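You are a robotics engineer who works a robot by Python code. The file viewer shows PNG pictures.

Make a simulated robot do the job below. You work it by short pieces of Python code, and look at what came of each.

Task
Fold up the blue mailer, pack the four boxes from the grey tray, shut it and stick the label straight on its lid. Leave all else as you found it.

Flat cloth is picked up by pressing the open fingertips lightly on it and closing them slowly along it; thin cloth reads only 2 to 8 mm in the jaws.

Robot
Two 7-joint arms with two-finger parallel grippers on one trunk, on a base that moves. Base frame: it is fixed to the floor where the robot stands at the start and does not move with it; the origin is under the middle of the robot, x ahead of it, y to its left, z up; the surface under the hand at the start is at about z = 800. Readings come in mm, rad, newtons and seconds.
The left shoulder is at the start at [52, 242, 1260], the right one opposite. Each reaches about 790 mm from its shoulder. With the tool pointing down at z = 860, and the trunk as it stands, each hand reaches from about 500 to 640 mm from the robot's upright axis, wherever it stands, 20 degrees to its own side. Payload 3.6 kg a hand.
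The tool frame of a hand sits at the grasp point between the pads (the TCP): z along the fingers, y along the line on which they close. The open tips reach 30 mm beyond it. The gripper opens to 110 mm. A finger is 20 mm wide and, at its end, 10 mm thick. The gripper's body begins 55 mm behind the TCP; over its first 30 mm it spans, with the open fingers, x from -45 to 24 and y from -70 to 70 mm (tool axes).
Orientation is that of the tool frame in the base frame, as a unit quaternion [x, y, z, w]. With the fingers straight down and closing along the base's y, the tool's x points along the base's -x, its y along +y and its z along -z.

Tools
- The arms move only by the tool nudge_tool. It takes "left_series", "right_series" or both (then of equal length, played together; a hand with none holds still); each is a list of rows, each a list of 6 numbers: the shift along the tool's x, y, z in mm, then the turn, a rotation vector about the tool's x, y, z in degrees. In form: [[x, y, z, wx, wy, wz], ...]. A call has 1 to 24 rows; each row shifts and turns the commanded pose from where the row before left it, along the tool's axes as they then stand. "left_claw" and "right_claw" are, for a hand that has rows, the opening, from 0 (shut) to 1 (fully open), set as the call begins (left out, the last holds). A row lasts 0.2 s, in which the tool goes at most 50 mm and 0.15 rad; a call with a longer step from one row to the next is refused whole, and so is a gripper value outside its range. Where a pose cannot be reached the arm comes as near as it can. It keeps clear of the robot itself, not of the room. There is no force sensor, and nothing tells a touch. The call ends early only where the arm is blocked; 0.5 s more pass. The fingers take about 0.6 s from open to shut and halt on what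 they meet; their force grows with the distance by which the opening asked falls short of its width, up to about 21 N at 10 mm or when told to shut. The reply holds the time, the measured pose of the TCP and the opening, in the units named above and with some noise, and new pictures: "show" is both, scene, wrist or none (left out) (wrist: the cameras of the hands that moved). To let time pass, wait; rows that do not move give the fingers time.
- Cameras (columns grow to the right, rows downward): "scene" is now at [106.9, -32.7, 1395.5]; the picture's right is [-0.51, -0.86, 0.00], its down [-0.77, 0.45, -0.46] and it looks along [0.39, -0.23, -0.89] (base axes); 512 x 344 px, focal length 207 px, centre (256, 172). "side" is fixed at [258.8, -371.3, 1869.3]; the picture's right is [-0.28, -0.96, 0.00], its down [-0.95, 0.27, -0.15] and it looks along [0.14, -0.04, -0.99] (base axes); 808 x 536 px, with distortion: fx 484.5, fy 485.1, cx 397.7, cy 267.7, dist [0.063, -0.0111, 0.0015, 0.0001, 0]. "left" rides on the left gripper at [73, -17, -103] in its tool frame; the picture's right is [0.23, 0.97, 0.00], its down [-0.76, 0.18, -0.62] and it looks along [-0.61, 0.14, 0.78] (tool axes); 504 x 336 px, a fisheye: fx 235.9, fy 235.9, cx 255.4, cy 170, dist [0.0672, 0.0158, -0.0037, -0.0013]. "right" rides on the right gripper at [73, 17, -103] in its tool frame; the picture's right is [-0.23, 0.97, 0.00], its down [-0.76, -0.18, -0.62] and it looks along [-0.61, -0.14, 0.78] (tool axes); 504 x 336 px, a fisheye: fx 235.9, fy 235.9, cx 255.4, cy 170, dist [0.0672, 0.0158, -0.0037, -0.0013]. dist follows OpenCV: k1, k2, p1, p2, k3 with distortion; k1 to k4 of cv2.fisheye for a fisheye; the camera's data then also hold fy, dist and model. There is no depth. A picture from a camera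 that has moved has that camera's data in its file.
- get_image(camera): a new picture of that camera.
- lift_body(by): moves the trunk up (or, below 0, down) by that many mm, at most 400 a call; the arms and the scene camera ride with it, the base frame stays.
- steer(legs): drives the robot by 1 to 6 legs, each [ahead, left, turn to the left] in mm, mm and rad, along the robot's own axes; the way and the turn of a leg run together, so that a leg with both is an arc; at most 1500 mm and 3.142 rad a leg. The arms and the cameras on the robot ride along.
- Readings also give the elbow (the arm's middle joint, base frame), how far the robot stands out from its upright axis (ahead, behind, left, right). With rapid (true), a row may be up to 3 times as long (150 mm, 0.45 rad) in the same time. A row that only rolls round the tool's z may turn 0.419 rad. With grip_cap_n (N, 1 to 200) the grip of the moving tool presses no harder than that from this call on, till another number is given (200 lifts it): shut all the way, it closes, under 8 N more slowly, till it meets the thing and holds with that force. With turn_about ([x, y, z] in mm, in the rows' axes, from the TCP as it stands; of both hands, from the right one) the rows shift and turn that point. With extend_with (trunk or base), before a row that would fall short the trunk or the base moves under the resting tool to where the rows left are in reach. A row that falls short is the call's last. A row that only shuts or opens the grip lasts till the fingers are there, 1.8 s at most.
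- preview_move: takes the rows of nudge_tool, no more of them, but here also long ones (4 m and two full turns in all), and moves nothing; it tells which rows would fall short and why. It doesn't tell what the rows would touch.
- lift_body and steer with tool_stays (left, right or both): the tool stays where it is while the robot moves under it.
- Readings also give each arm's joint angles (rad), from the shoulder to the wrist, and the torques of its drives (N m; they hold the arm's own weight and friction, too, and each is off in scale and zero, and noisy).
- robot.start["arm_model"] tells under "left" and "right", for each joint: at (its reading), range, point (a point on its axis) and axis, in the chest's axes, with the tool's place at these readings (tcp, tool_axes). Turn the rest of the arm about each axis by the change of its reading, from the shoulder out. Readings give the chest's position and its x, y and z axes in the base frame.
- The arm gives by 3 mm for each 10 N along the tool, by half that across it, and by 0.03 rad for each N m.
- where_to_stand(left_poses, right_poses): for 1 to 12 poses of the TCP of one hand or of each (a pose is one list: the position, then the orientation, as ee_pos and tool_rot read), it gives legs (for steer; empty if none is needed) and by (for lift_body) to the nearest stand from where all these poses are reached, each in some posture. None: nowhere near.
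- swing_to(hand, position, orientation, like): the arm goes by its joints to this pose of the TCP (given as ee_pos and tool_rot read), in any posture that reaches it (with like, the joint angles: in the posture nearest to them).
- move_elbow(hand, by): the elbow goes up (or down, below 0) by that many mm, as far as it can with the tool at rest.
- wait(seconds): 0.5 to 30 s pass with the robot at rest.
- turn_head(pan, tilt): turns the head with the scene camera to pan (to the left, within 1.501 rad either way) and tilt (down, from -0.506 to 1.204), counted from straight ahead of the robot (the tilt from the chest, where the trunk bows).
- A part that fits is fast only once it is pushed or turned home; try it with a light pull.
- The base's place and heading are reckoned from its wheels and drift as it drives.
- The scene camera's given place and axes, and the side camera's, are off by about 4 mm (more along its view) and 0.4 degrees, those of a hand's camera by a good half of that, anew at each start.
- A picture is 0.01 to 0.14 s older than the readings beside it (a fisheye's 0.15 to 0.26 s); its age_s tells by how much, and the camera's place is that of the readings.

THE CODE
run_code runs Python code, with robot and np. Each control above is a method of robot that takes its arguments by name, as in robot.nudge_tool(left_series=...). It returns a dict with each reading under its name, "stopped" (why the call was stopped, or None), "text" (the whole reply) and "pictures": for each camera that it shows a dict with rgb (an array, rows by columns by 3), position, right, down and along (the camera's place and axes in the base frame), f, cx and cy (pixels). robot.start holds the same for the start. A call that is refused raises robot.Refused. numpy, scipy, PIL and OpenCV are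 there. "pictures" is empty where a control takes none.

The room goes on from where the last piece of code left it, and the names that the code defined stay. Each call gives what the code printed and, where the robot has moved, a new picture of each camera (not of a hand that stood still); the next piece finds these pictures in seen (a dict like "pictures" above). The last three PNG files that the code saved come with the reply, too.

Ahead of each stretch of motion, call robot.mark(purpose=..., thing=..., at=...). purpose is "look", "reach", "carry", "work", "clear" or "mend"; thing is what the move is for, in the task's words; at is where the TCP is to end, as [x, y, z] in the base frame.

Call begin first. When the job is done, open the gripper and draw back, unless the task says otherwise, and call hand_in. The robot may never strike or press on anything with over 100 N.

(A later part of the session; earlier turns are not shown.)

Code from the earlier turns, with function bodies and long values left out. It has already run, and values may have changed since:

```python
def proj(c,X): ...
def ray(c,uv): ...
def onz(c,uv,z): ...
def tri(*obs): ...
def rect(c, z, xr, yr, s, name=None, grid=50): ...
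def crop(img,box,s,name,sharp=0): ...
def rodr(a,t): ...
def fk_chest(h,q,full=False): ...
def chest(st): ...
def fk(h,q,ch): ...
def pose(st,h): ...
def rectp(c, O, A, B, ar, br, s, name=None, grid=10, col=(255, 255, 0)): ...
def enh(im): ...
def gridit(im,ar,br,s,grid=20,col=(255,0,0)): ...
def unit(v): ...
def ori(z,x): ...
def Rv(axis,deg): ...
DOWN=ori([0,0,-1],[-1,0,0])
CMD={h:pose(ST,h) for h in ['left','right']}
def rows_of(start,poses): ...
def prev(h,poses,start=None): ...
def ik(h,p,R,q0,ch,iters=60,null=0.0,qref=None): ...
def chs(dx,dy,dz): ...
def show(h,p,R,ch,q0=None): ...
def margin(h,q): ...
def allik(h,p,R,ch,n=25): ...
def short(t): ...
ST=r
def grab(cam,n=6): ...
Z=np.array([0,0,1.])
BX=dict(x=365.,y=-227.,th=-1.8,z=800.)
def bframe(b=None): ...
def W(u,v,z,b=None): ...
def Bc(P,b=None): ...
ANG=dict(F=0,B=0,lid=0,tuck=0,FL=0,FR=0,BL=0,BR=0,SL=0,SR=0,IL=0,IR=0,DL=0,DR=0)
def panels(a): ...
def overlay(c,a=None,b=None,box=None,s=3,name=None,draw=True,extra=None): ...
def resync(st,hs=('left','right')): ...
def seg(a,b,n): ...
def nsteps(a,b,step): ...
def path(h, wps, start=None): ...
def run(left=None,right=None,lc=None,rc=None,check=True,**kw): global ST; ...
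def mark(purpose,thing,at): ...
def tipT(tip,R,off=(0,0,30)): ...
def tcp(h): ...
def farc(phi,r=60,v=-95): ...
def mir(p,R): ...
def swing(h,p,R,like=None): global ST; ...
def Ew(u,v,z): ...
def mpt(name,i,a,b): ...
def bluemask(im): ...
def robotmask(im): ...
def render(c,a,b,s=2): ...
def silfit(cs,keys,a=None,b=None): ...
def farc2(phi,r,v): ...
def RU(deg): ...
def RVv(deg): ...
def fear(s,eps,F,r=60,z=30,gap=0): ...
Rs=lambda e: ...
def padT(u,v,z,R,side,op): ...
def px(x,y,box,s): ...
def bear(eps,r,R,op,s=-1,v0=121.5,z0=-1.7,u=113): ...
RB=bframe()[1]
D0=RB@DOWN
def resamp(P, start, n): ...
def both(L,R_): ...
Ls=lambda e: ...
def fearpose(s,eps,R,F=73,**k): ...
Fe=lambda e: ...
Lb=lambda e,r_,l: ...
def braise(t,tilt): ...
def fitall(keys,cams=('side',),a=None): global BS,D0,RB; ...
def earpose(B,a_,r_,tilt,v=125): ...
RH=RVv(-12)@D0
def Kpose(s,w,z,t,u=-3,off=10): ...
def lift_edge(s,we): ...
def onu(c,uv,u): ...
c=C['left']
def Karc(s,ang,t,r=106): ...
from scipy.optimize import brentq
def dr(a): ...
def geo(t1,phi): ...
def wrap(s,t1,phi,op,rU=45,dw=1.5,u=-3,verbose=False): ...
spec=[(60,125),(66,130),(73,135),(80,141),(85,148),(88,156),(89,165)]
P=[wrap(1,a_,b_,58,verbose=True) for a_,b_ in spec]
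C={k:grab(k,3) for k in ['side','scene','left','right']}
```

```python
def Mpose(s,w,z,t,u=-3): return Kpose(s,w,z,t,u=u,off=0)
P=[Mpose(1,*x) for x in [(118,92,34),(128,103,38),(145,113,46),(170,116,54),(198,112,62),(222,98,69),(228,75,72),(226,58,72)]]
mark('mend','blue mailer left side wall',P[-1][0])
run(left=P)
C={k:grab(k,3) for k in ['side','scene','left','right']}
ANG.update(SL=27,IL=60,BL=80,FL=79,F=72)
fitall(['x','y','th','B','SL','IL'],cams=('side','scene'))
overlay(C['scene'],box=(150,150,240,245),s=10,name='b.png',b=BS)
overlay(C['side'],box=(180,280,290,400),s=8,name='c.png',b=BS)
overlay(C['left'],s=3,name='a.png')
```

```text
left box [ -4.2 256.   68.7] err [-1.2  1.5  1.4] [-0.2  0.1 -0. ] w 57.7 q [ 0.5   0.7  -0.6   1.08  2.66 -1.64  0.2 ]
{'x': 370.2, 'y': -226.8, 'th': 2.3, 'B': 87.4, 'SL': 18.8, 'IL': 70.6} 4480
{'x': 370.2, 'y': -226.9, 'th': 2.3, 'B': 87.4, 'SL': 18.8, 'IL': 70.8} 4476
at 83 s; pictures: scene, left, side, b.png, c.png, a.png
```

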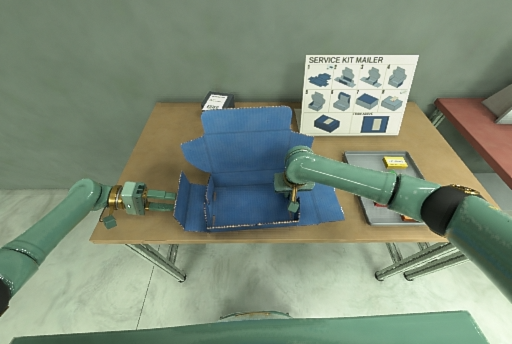

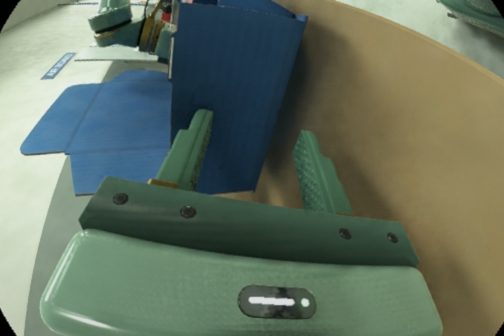

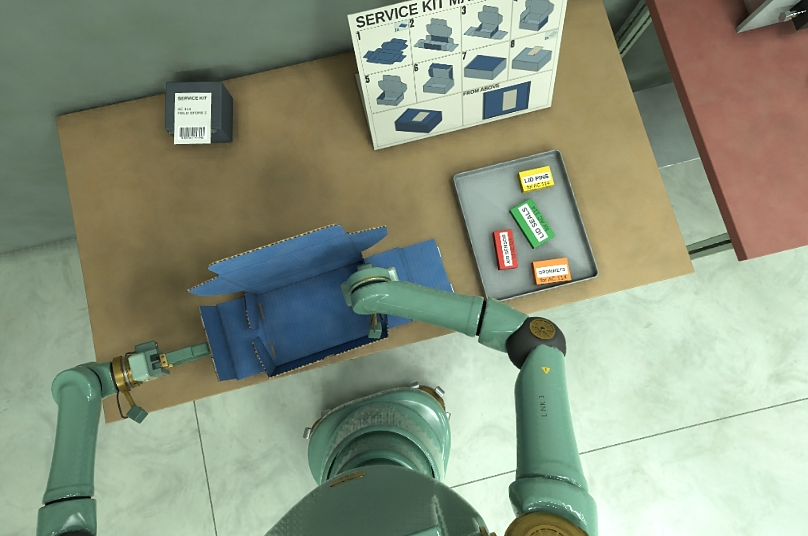

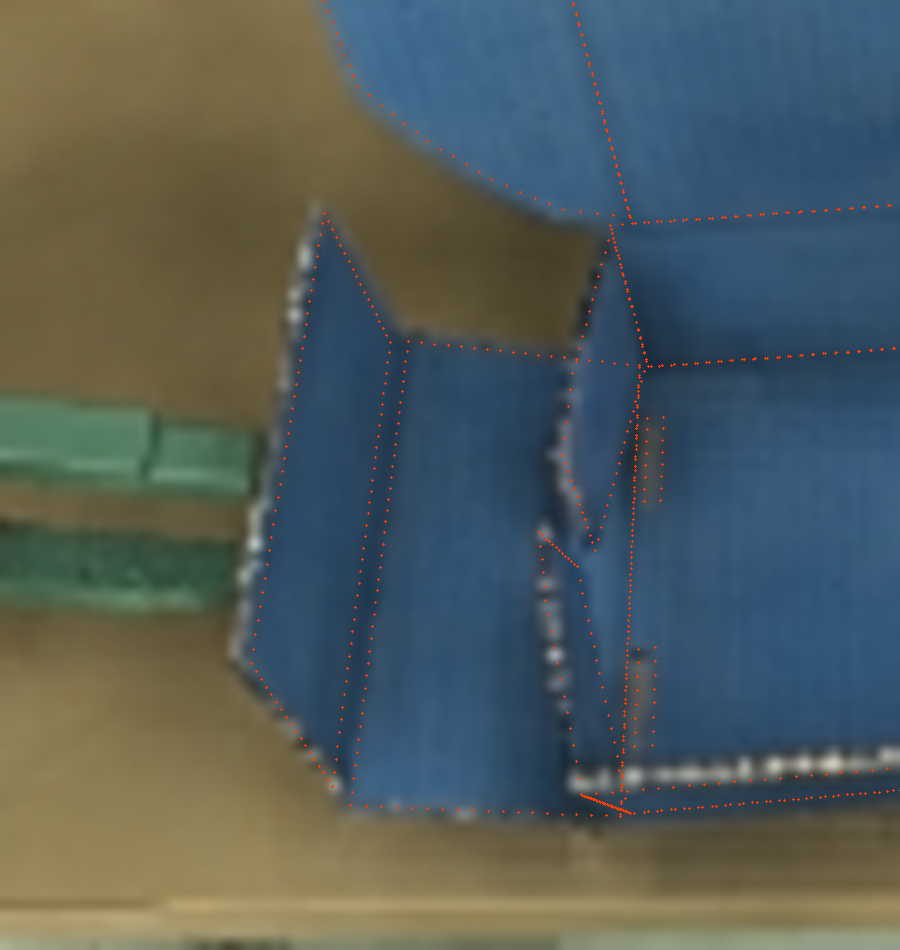

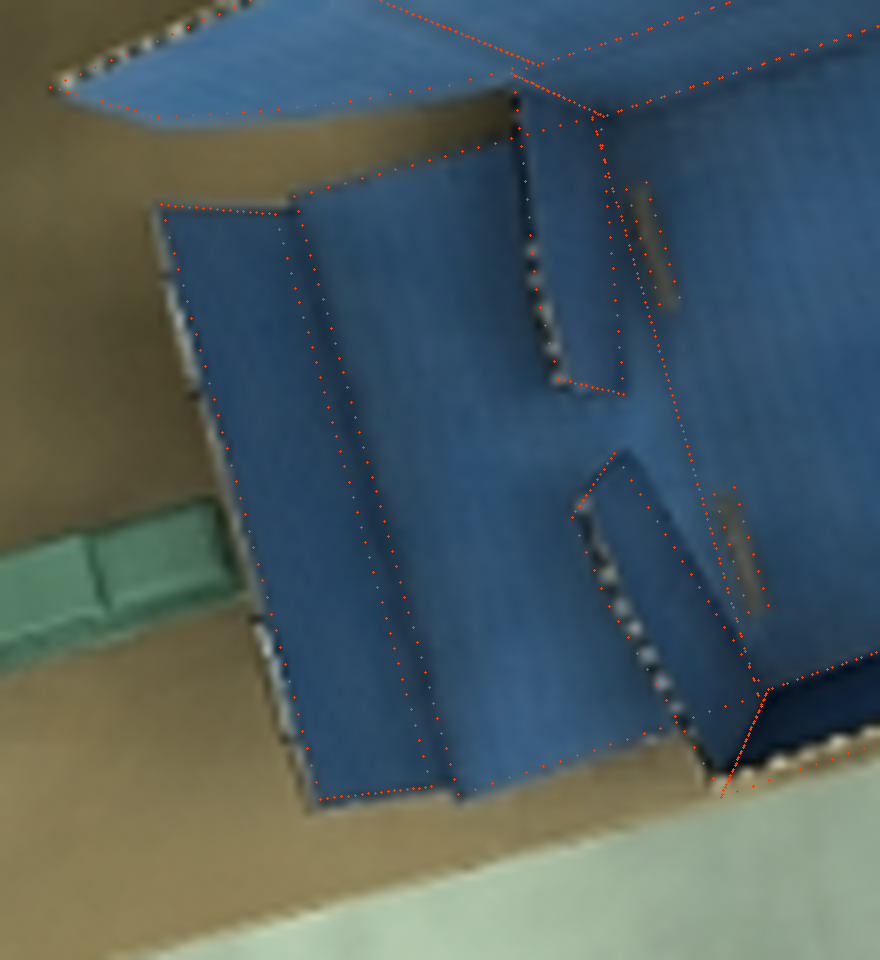

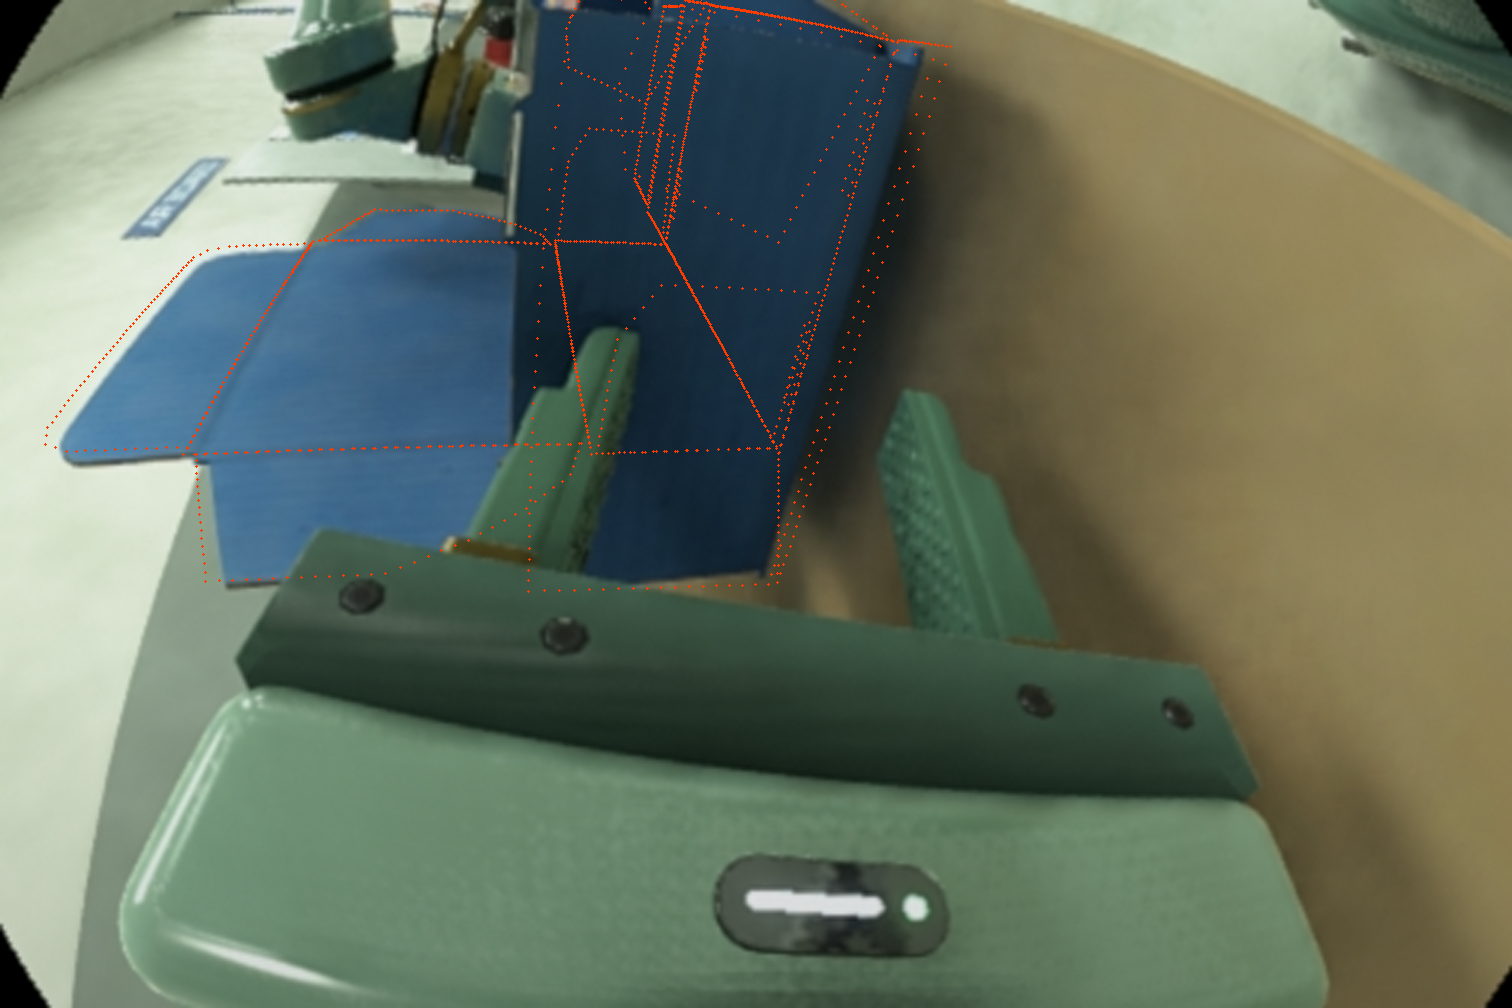

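```python
def setbox(x,y,th):
    global RB,D0,BS
    BX.update(x=x,y=y,th=th); BS=dict(BX,x=x+0.6,y=y+1.4,th=th+0.2); RB=bframe()[1]; D0=RB@DOWN
setbox(369.0,-226.0,1.95)
def Lpose(s,w,z,t,op,u=-3): return Kpose(s,w,z,t,u=u,off=-op/2)
def Larc(s,t1,rL,t,op,dw=1.5):
    p=np.array([128.,0])+rL*dr(t1)+1.3*dr(t1-90); return Lpose(s,p[0]+dw,p[1],t,op)
P=[Lpose(1,216,20,70,58),Lpose(1,200,18,70,58),Lpose(1,187,19,70,58)]+[Larc(1,a_,59,t_,58) for a_,t_ in [(30,70),(40,70),(50,68)]]
mark('work','blue mailer left side wall',Larc(1,89,62,35,58)[0])
run(left=P)
C={k:grab(k,2) for k in ['side','scene','left']}
ANG.update(SL=50,IL=85,F=76)
overlay(C['scene'],box=(150,150,240,245),s=10,name='b.png',b=BS)
overlay(C['left'],s=3,name='a.png')
```

```text
left box [ -4.2 185.1  80.9] err [-1.2 -0.4 -1.6] [-0.1 -0.2 -0.2] w 58.2 q [ 0.48  0.68 -0.65  1.34  2.42 -1.38  0.31]
at 84 s; pictures: scene, left, side, b.png, a.png
```

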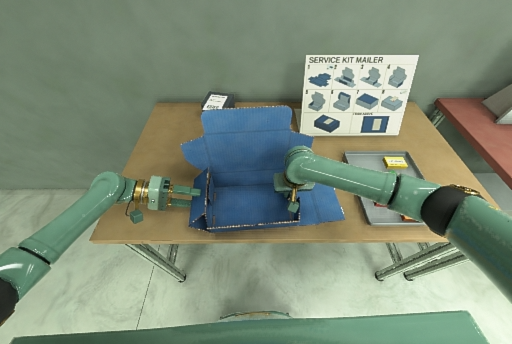

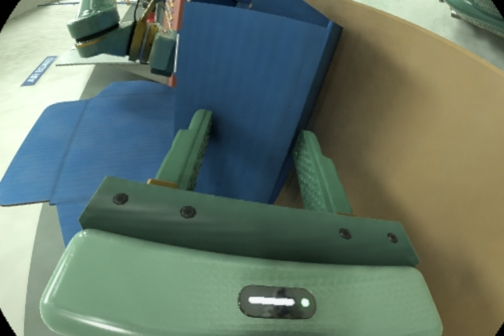

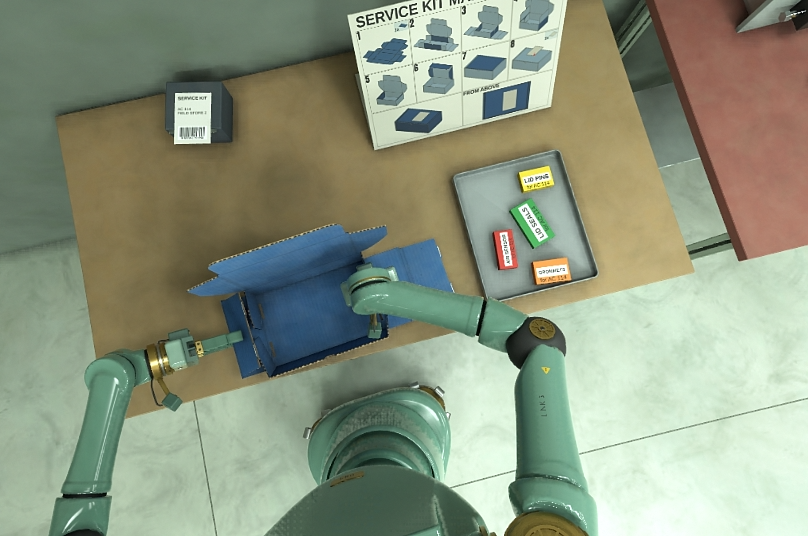

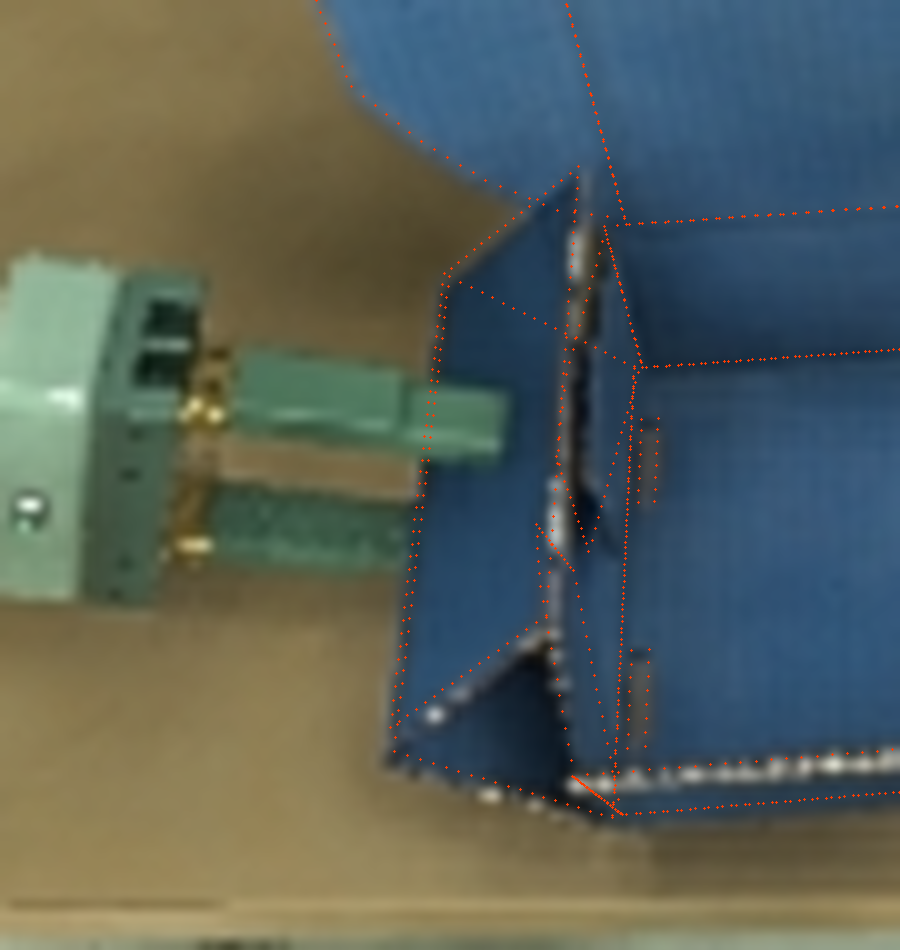

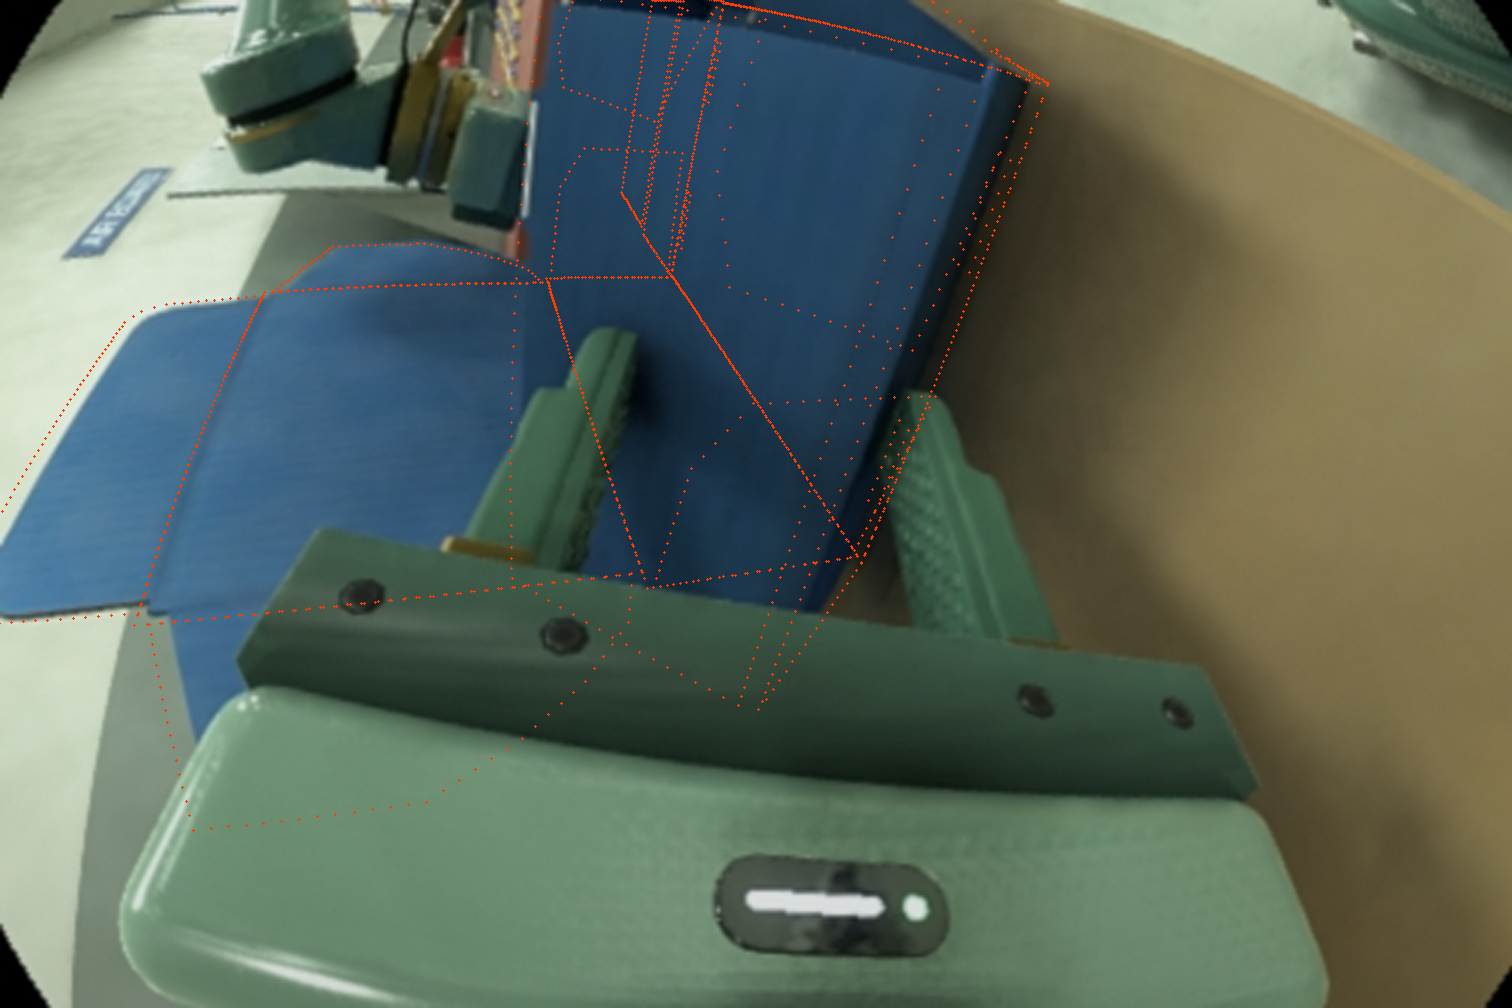

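```python
P=[Larc(1,a_,r_,t_,58) for a_,r_,t_ in [(60,59,65),(70,59,60),(79,60,54),(86,61,47),(89,62,41)]]
P+=[wrap(1,89,ph,58,rU=42,verbose=True) for ph in (165,174,183)]
run(left=P)
C={k:grab(k,3) for k in ['side','scene','left','right']}
ANG.update(SL=89,IL=94,F=84,BL=90,FL=90)
overlay(C['scene'],box=(170,150,260,245),s=10,name='b.png',b=BS)
overlay(C['left'],s=3,name='a.png')
overlay(C['side'],box=(200,280,310,400),s=8,name='c.png',b=BS)
```

```text
89 165 U [84.9 95.7] rL 59.7 tilt 38.4
89 174 U [83.1 88.9] rL 55.2 tilt 35.6
89 183 U [82.3 82. ] rL 49.2 tilt 34.4
left box [ -2.4 122.7  98.2] err [ 0.6 -2.   7.9] [-1.1 -0.2 -0.2] w 60.1 q [ 0.78  0.68 -1.    1.67  1.75 -1.32  1.09]
at 86 s; pictures: scene, left, side, b.png, a.png, c.png
```

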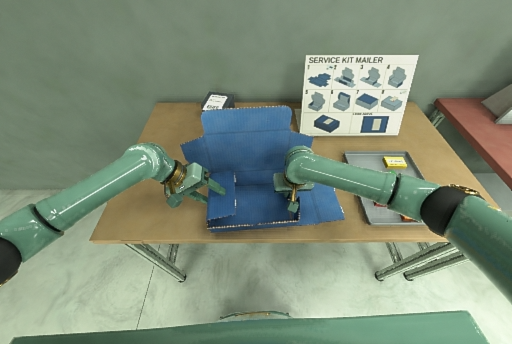

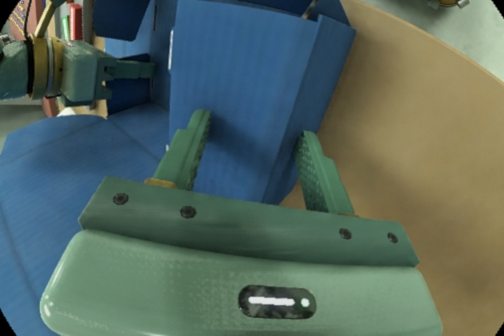

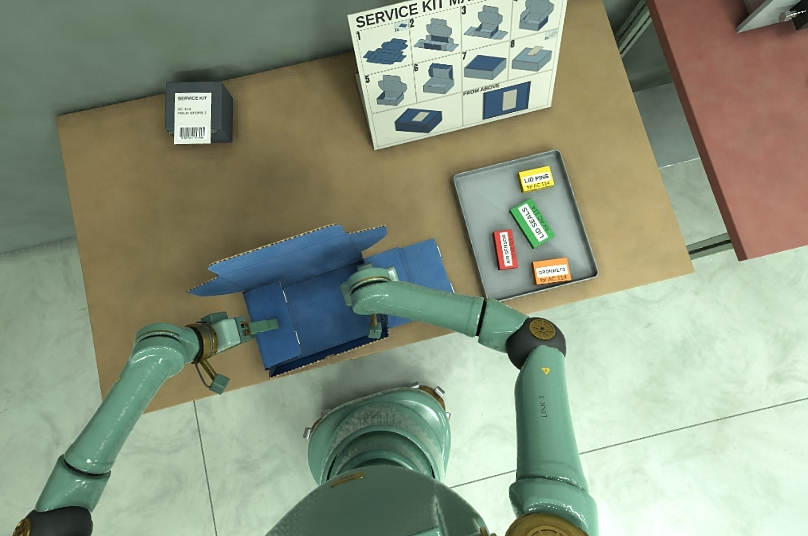

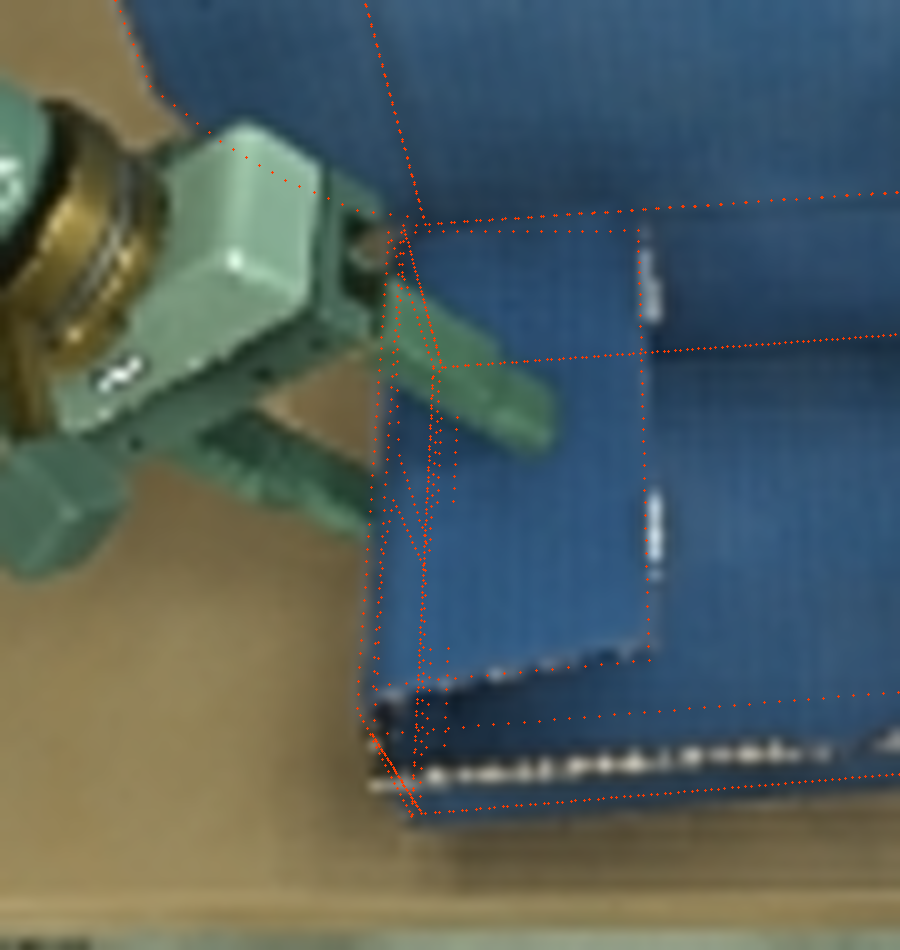

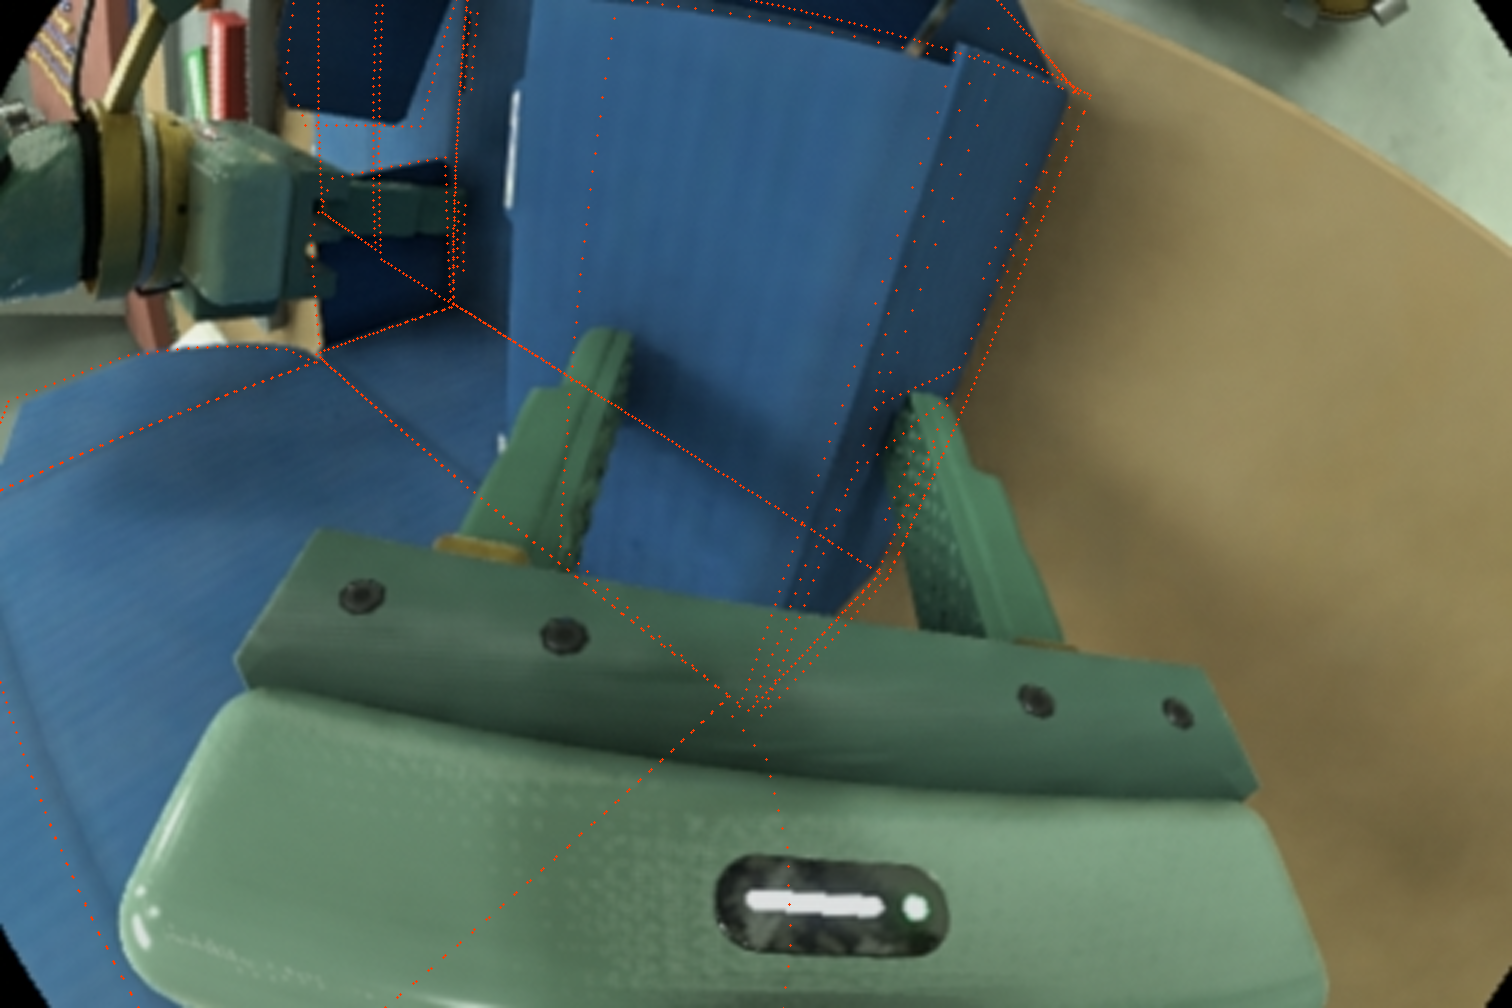

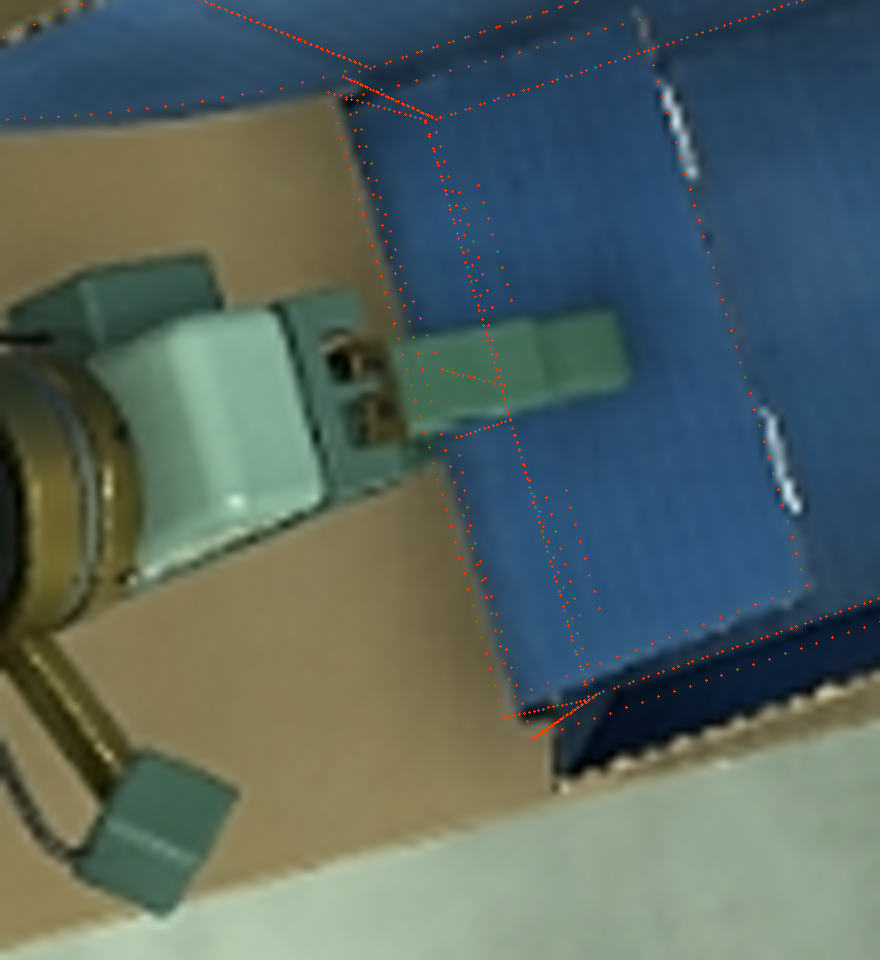

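```python
C={k:grab(k,10) for k in ['side','scene','left']}
def gam(im,g=0.6): return (255*(im/255.)**g).astype(np.uint8)
crop(gam(C['side']['rgb']),(245,340,305,390),18,'a.png',0.4)
crop(gam(C['scene']['rgb']),(195,195,245,240),18,'b.png',0.4)
crop(gam(C['left']['rgb']),(270,0,380,70),11,'c.png',0.3)
print(ST['left_joint torques'],ST['right_joint torques'],Bc(ST['right_ee_pos']))
```

```text
[6.34, 6.91, 1.34, -1.39, -1.54, -1.38, -0.03] [7.6, 1.6, 0.92, 1.58, 0.77, 0.14, -0.05] [  22.62293521 -123.14110931   33.6       ]
at 86 s; pictures: a.png, b.png, c.png
```

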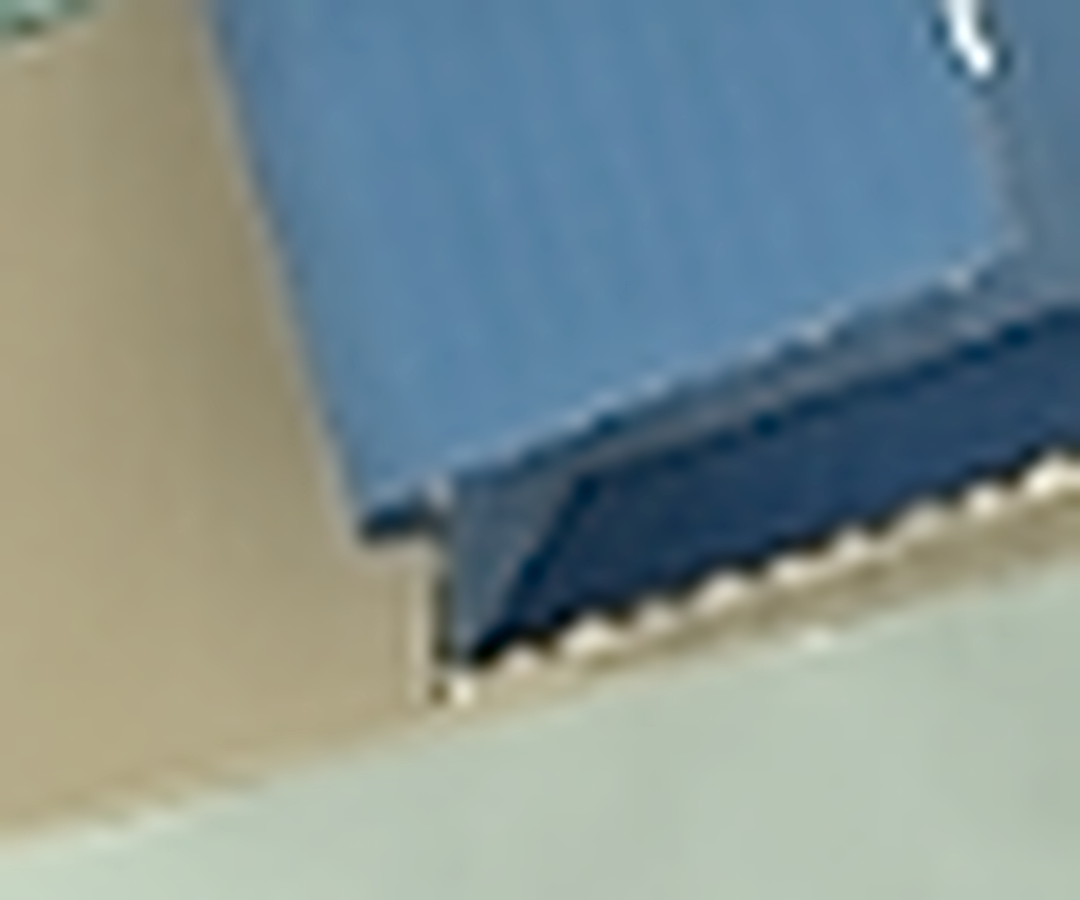

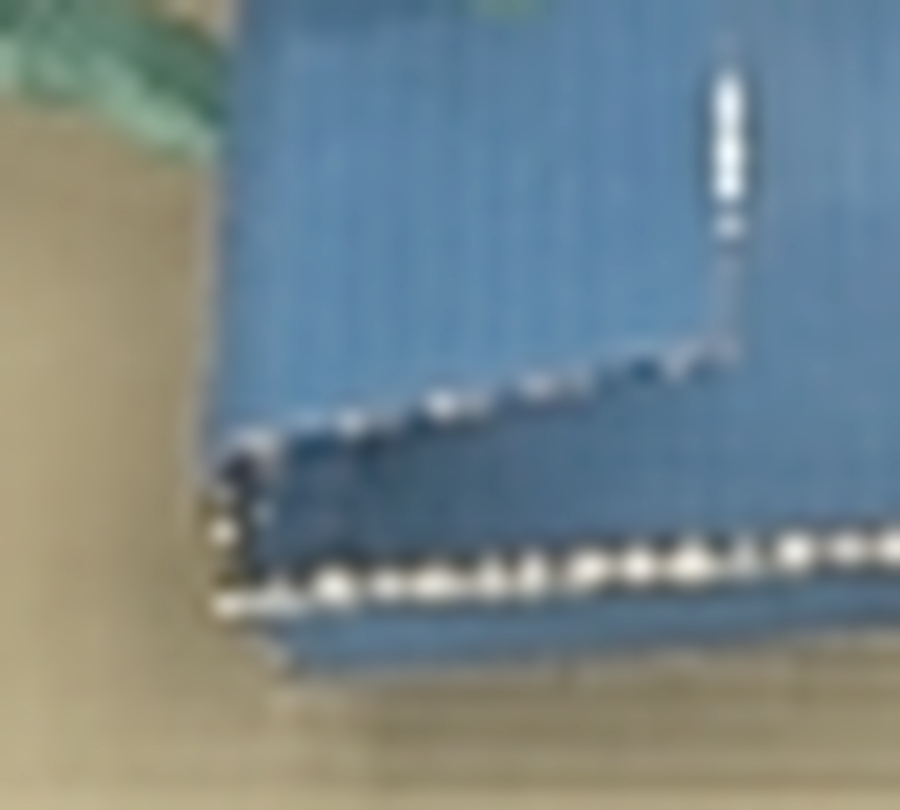

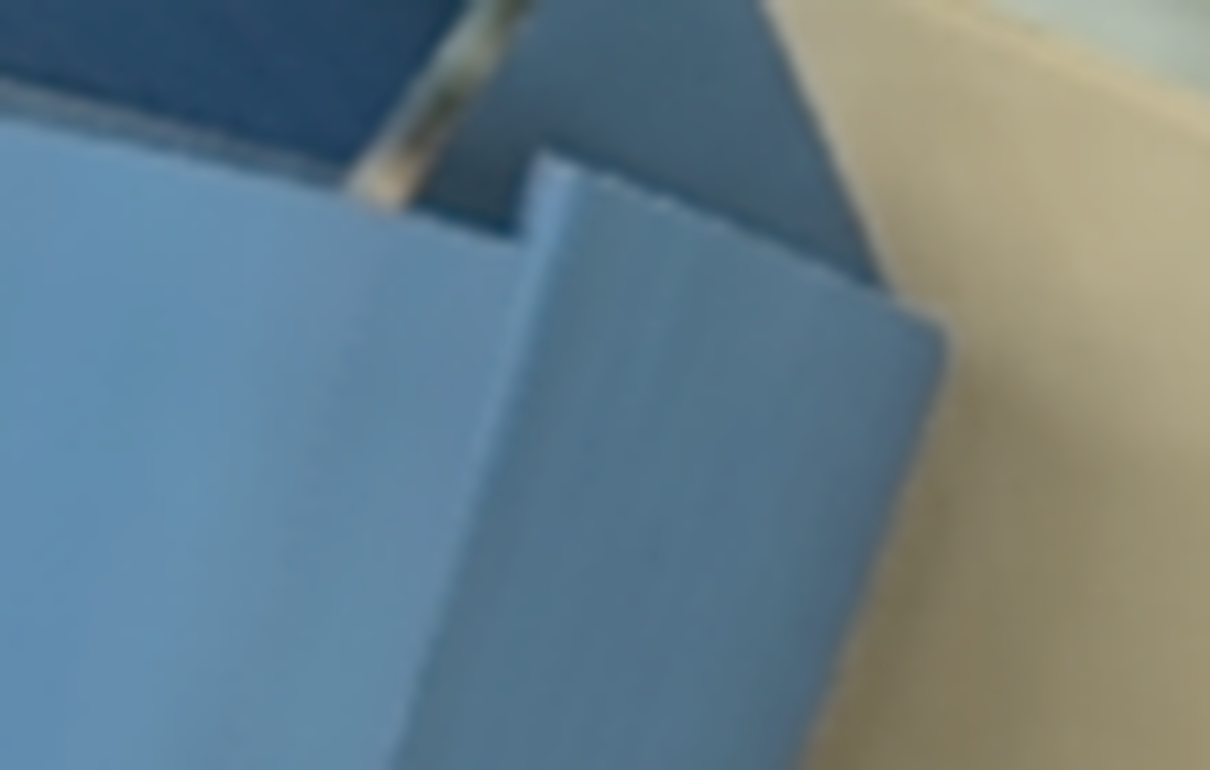

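```python
RY=Rv(Z,90)@D0
ch=chest(ST); q=np.array(ST['right_joint angles'])
for yaw in (45,90): q=show('right',tipT(W(-2,-133,95),RY),Rv(Z,yaw)@D0,ch,q)
P1=path('right',[(tipT(W(29,-127,8),RH),RH,6),(tipT(W(24,-131,50),RH),RH,22),(tipT(W(14,-133,92),RVv(-6)@D0),RVv(-6)@D0,22)])
mark('reach','blue mailer front and back walls (by their right ears)',tipT(W(-2,-133,78),RY))
run(right=P1,rc=0.3)
P2=path('right',[(tipT(W(0,-133,97),RY),RY,30)])
run(right=P2,rc=90/110)
C={k:grab(k,4) for k in ['side','scene','left','right']}
ANG.update(F=76,B=78,BR=79,FR=78,FL=105)
a,_=silfit([C['side'],C['scene']],['B'],b=BS); ANG.update(a)
overlay(C['right'],s=3,name='a.png')
overlay(C['side'],box=(150,180,490,420),s=4,name='b.png',b=BS)
```

```text
right [ 372. -359.  926.] err 0.0 0.0 [ 1.13  0.55 -1.32  1.68  1.75 -1.92  0.88] elbow [ 212. -600. 1126.]
right [ 372. -359.  926.] err 0.0 0.0 [ 1.11  0.54 -1.29  1.68  1.75 -1.96  0.1 ] elbow [ 210. -599. 1120.]
right box [  11.8 -132.1  121.7] err [ 0.9  1.  -0.1] [0.1 0.3 0. ] w 32.3 q [ 1.13  0.56 -1.33  1.7   1.62 -1.84  1.65]
right box [  -0.3 -133.9  127. ] err [-0.2 -0.9  0. ] [ 0.3 -0.2 -0.2] w 90.6 q [ 1.13  0.55 -1.3   1.68  1.75 -1.94  0.1 ]
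{'B': 78.4} 3686
at 91 s; pictures: scene, right, left, side, a.png, b.png
```

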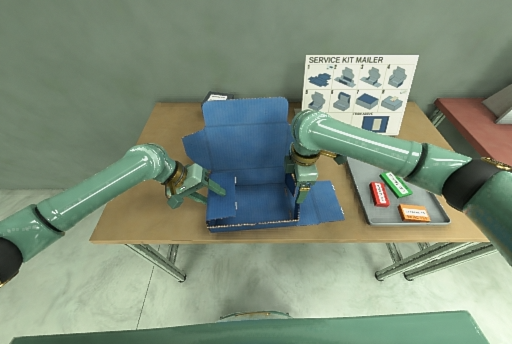

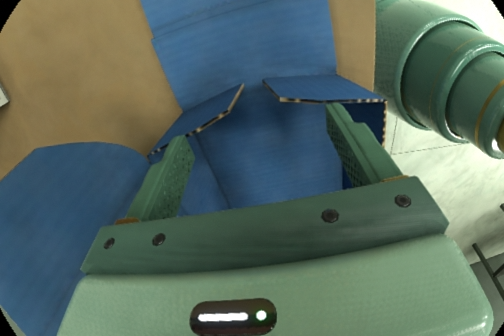

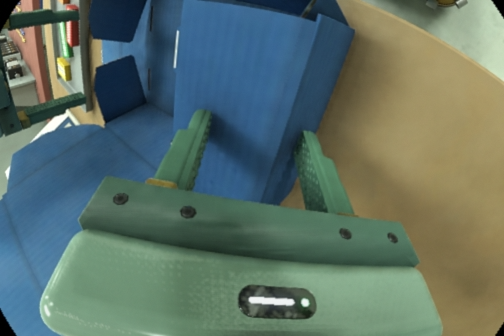

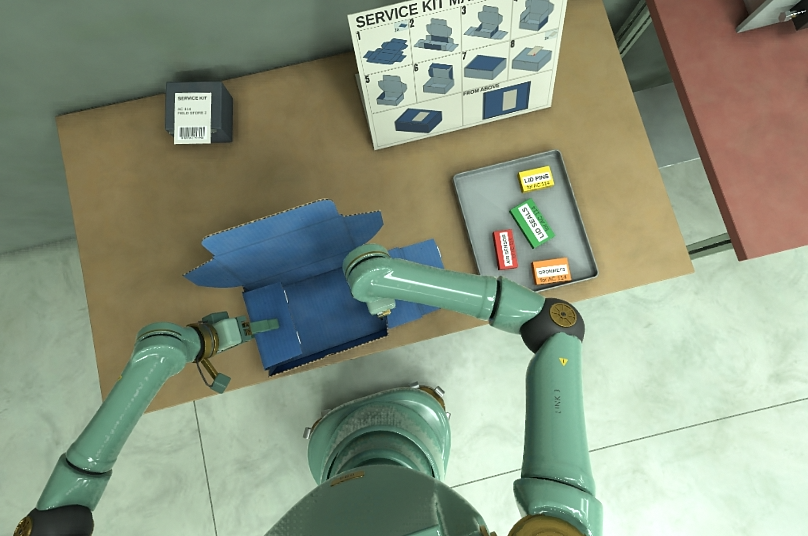

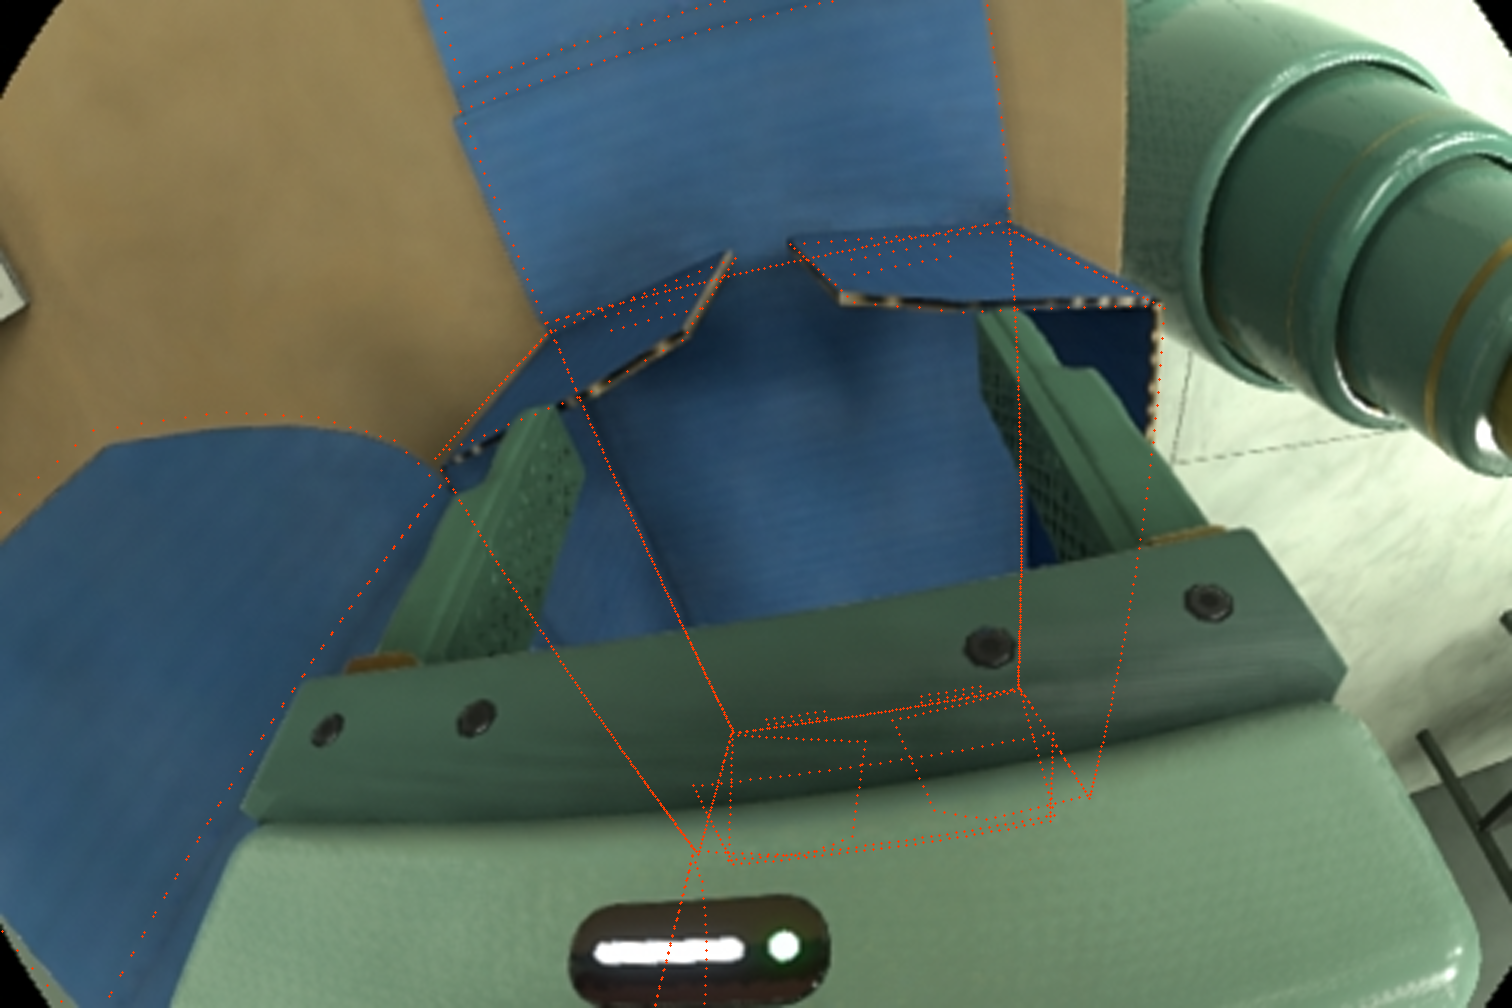

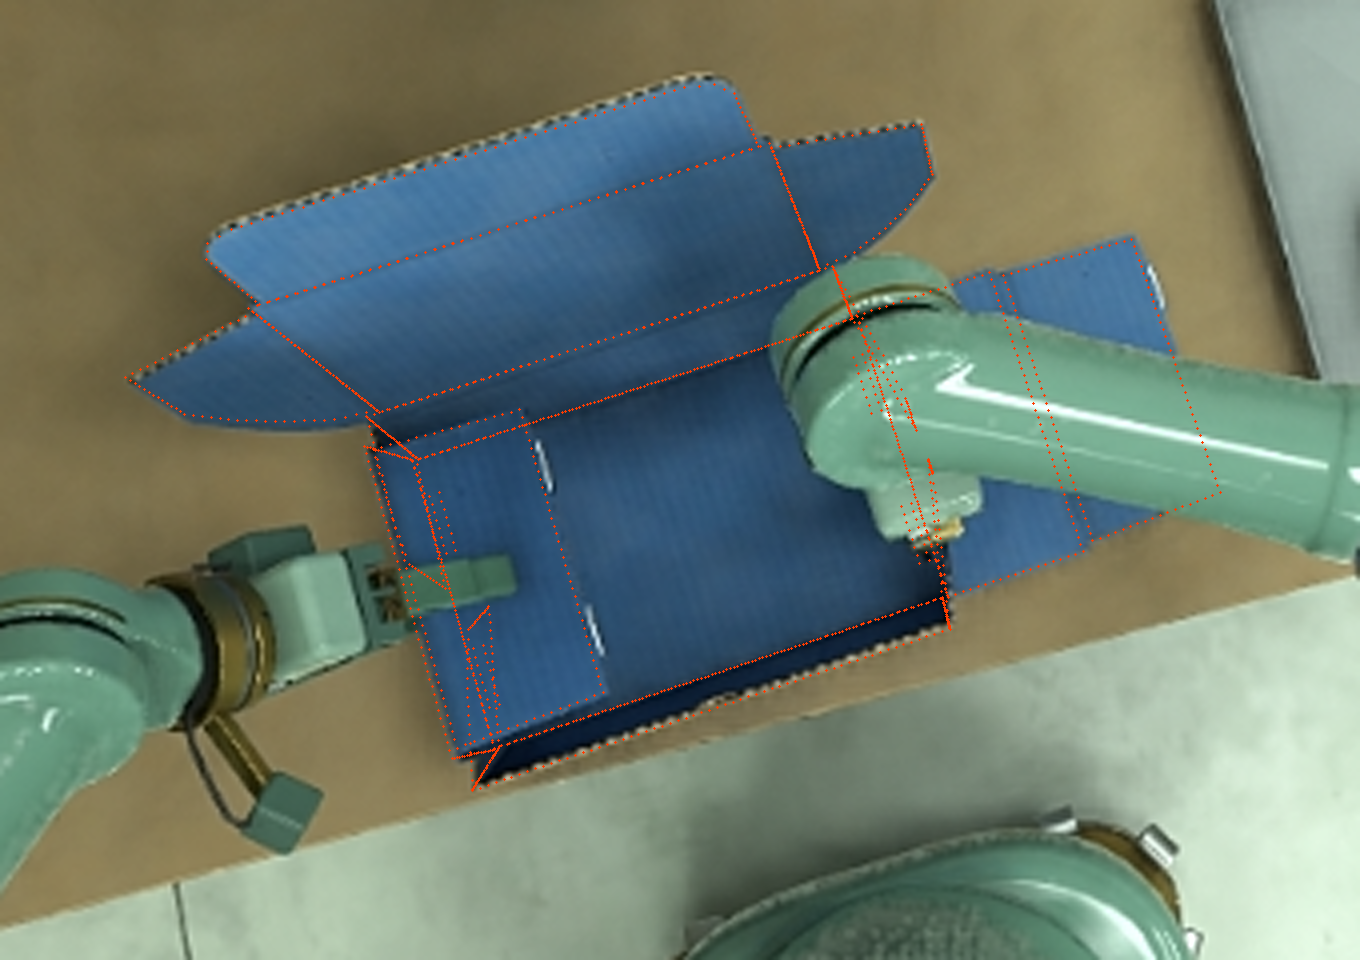

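```python
mark('work','blue mailer front and back walls',tipT(W(0,-133,71),RY))
Rr=path('right',[(tipT(W(-1.5,-133,86),RY),RY,12),(tipT(W(-1.5,-133,77),RY),RY,4.5)])
pl,Rl=CMD['left']
Ll=[CMD['left']]*(len(Rr)-1)+[(pl+[0,0,5.5],Rl)]
run(left=Ll,right=Rr,rc=86/110)
run(right=path('right',[(tipT(W(-0.7,-133,72.5),RY),RY,2.5)]),rc=71/110)
run(right=path('right',[(tipT(W(0,-133,71),RY),RY,2.5)])*2,rc=56/110)
C={k:grab(k,4) for k in ['side','scene','left','right']}
ANG.update(F=88,B=88,FL=90)
a,_=silfit([C['side'],C['scene']],['B'],b=BS); ANG.update(a)
overlay(C['right'],s=3,name='a.png')
overlay(C['side'],box=(150,180,490,420),s=4,name='b.png',b=BS)
overlay(C['left'],s=3,name='c.png')
```

```text
left box [ -3.3 125.3  97.4] err [-0.4  0.6  1.6] [-0.1  0.1 -0.2] w 58.1 q [ 0.79  0.68 -1.01  1.68  1.74 -1.34  1.11]
right box [   0.6 -131.9  110.3] err [2.1 1.2 3.3] [ 0.2 -0.2 -0.2] w 85.2 q [ 1.09  0.54 -1.31  1.66  1.7  -1.9   0.07]
right box [   0.2 -133.4  108.5] err [ 0.9 -0.4  6. ] [ 0.1 -0.4 -0.2] w 69.8 q [ 1.09  0.54 -1.3   1.65  1.69 -1.9   0.06]
right box [  -0.4 -133.1  104.9] err [-0.4 -0.1  3.9] [ 0.  -0.5 -0.2] w 55.0 q [ 1.08  0.53 -1.31  1.65  1.68 -1.89  0.06]
{'B': 86.3} 3437
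at 94 s; pictures: scene, right, side, a.png, b.png, c.png
```

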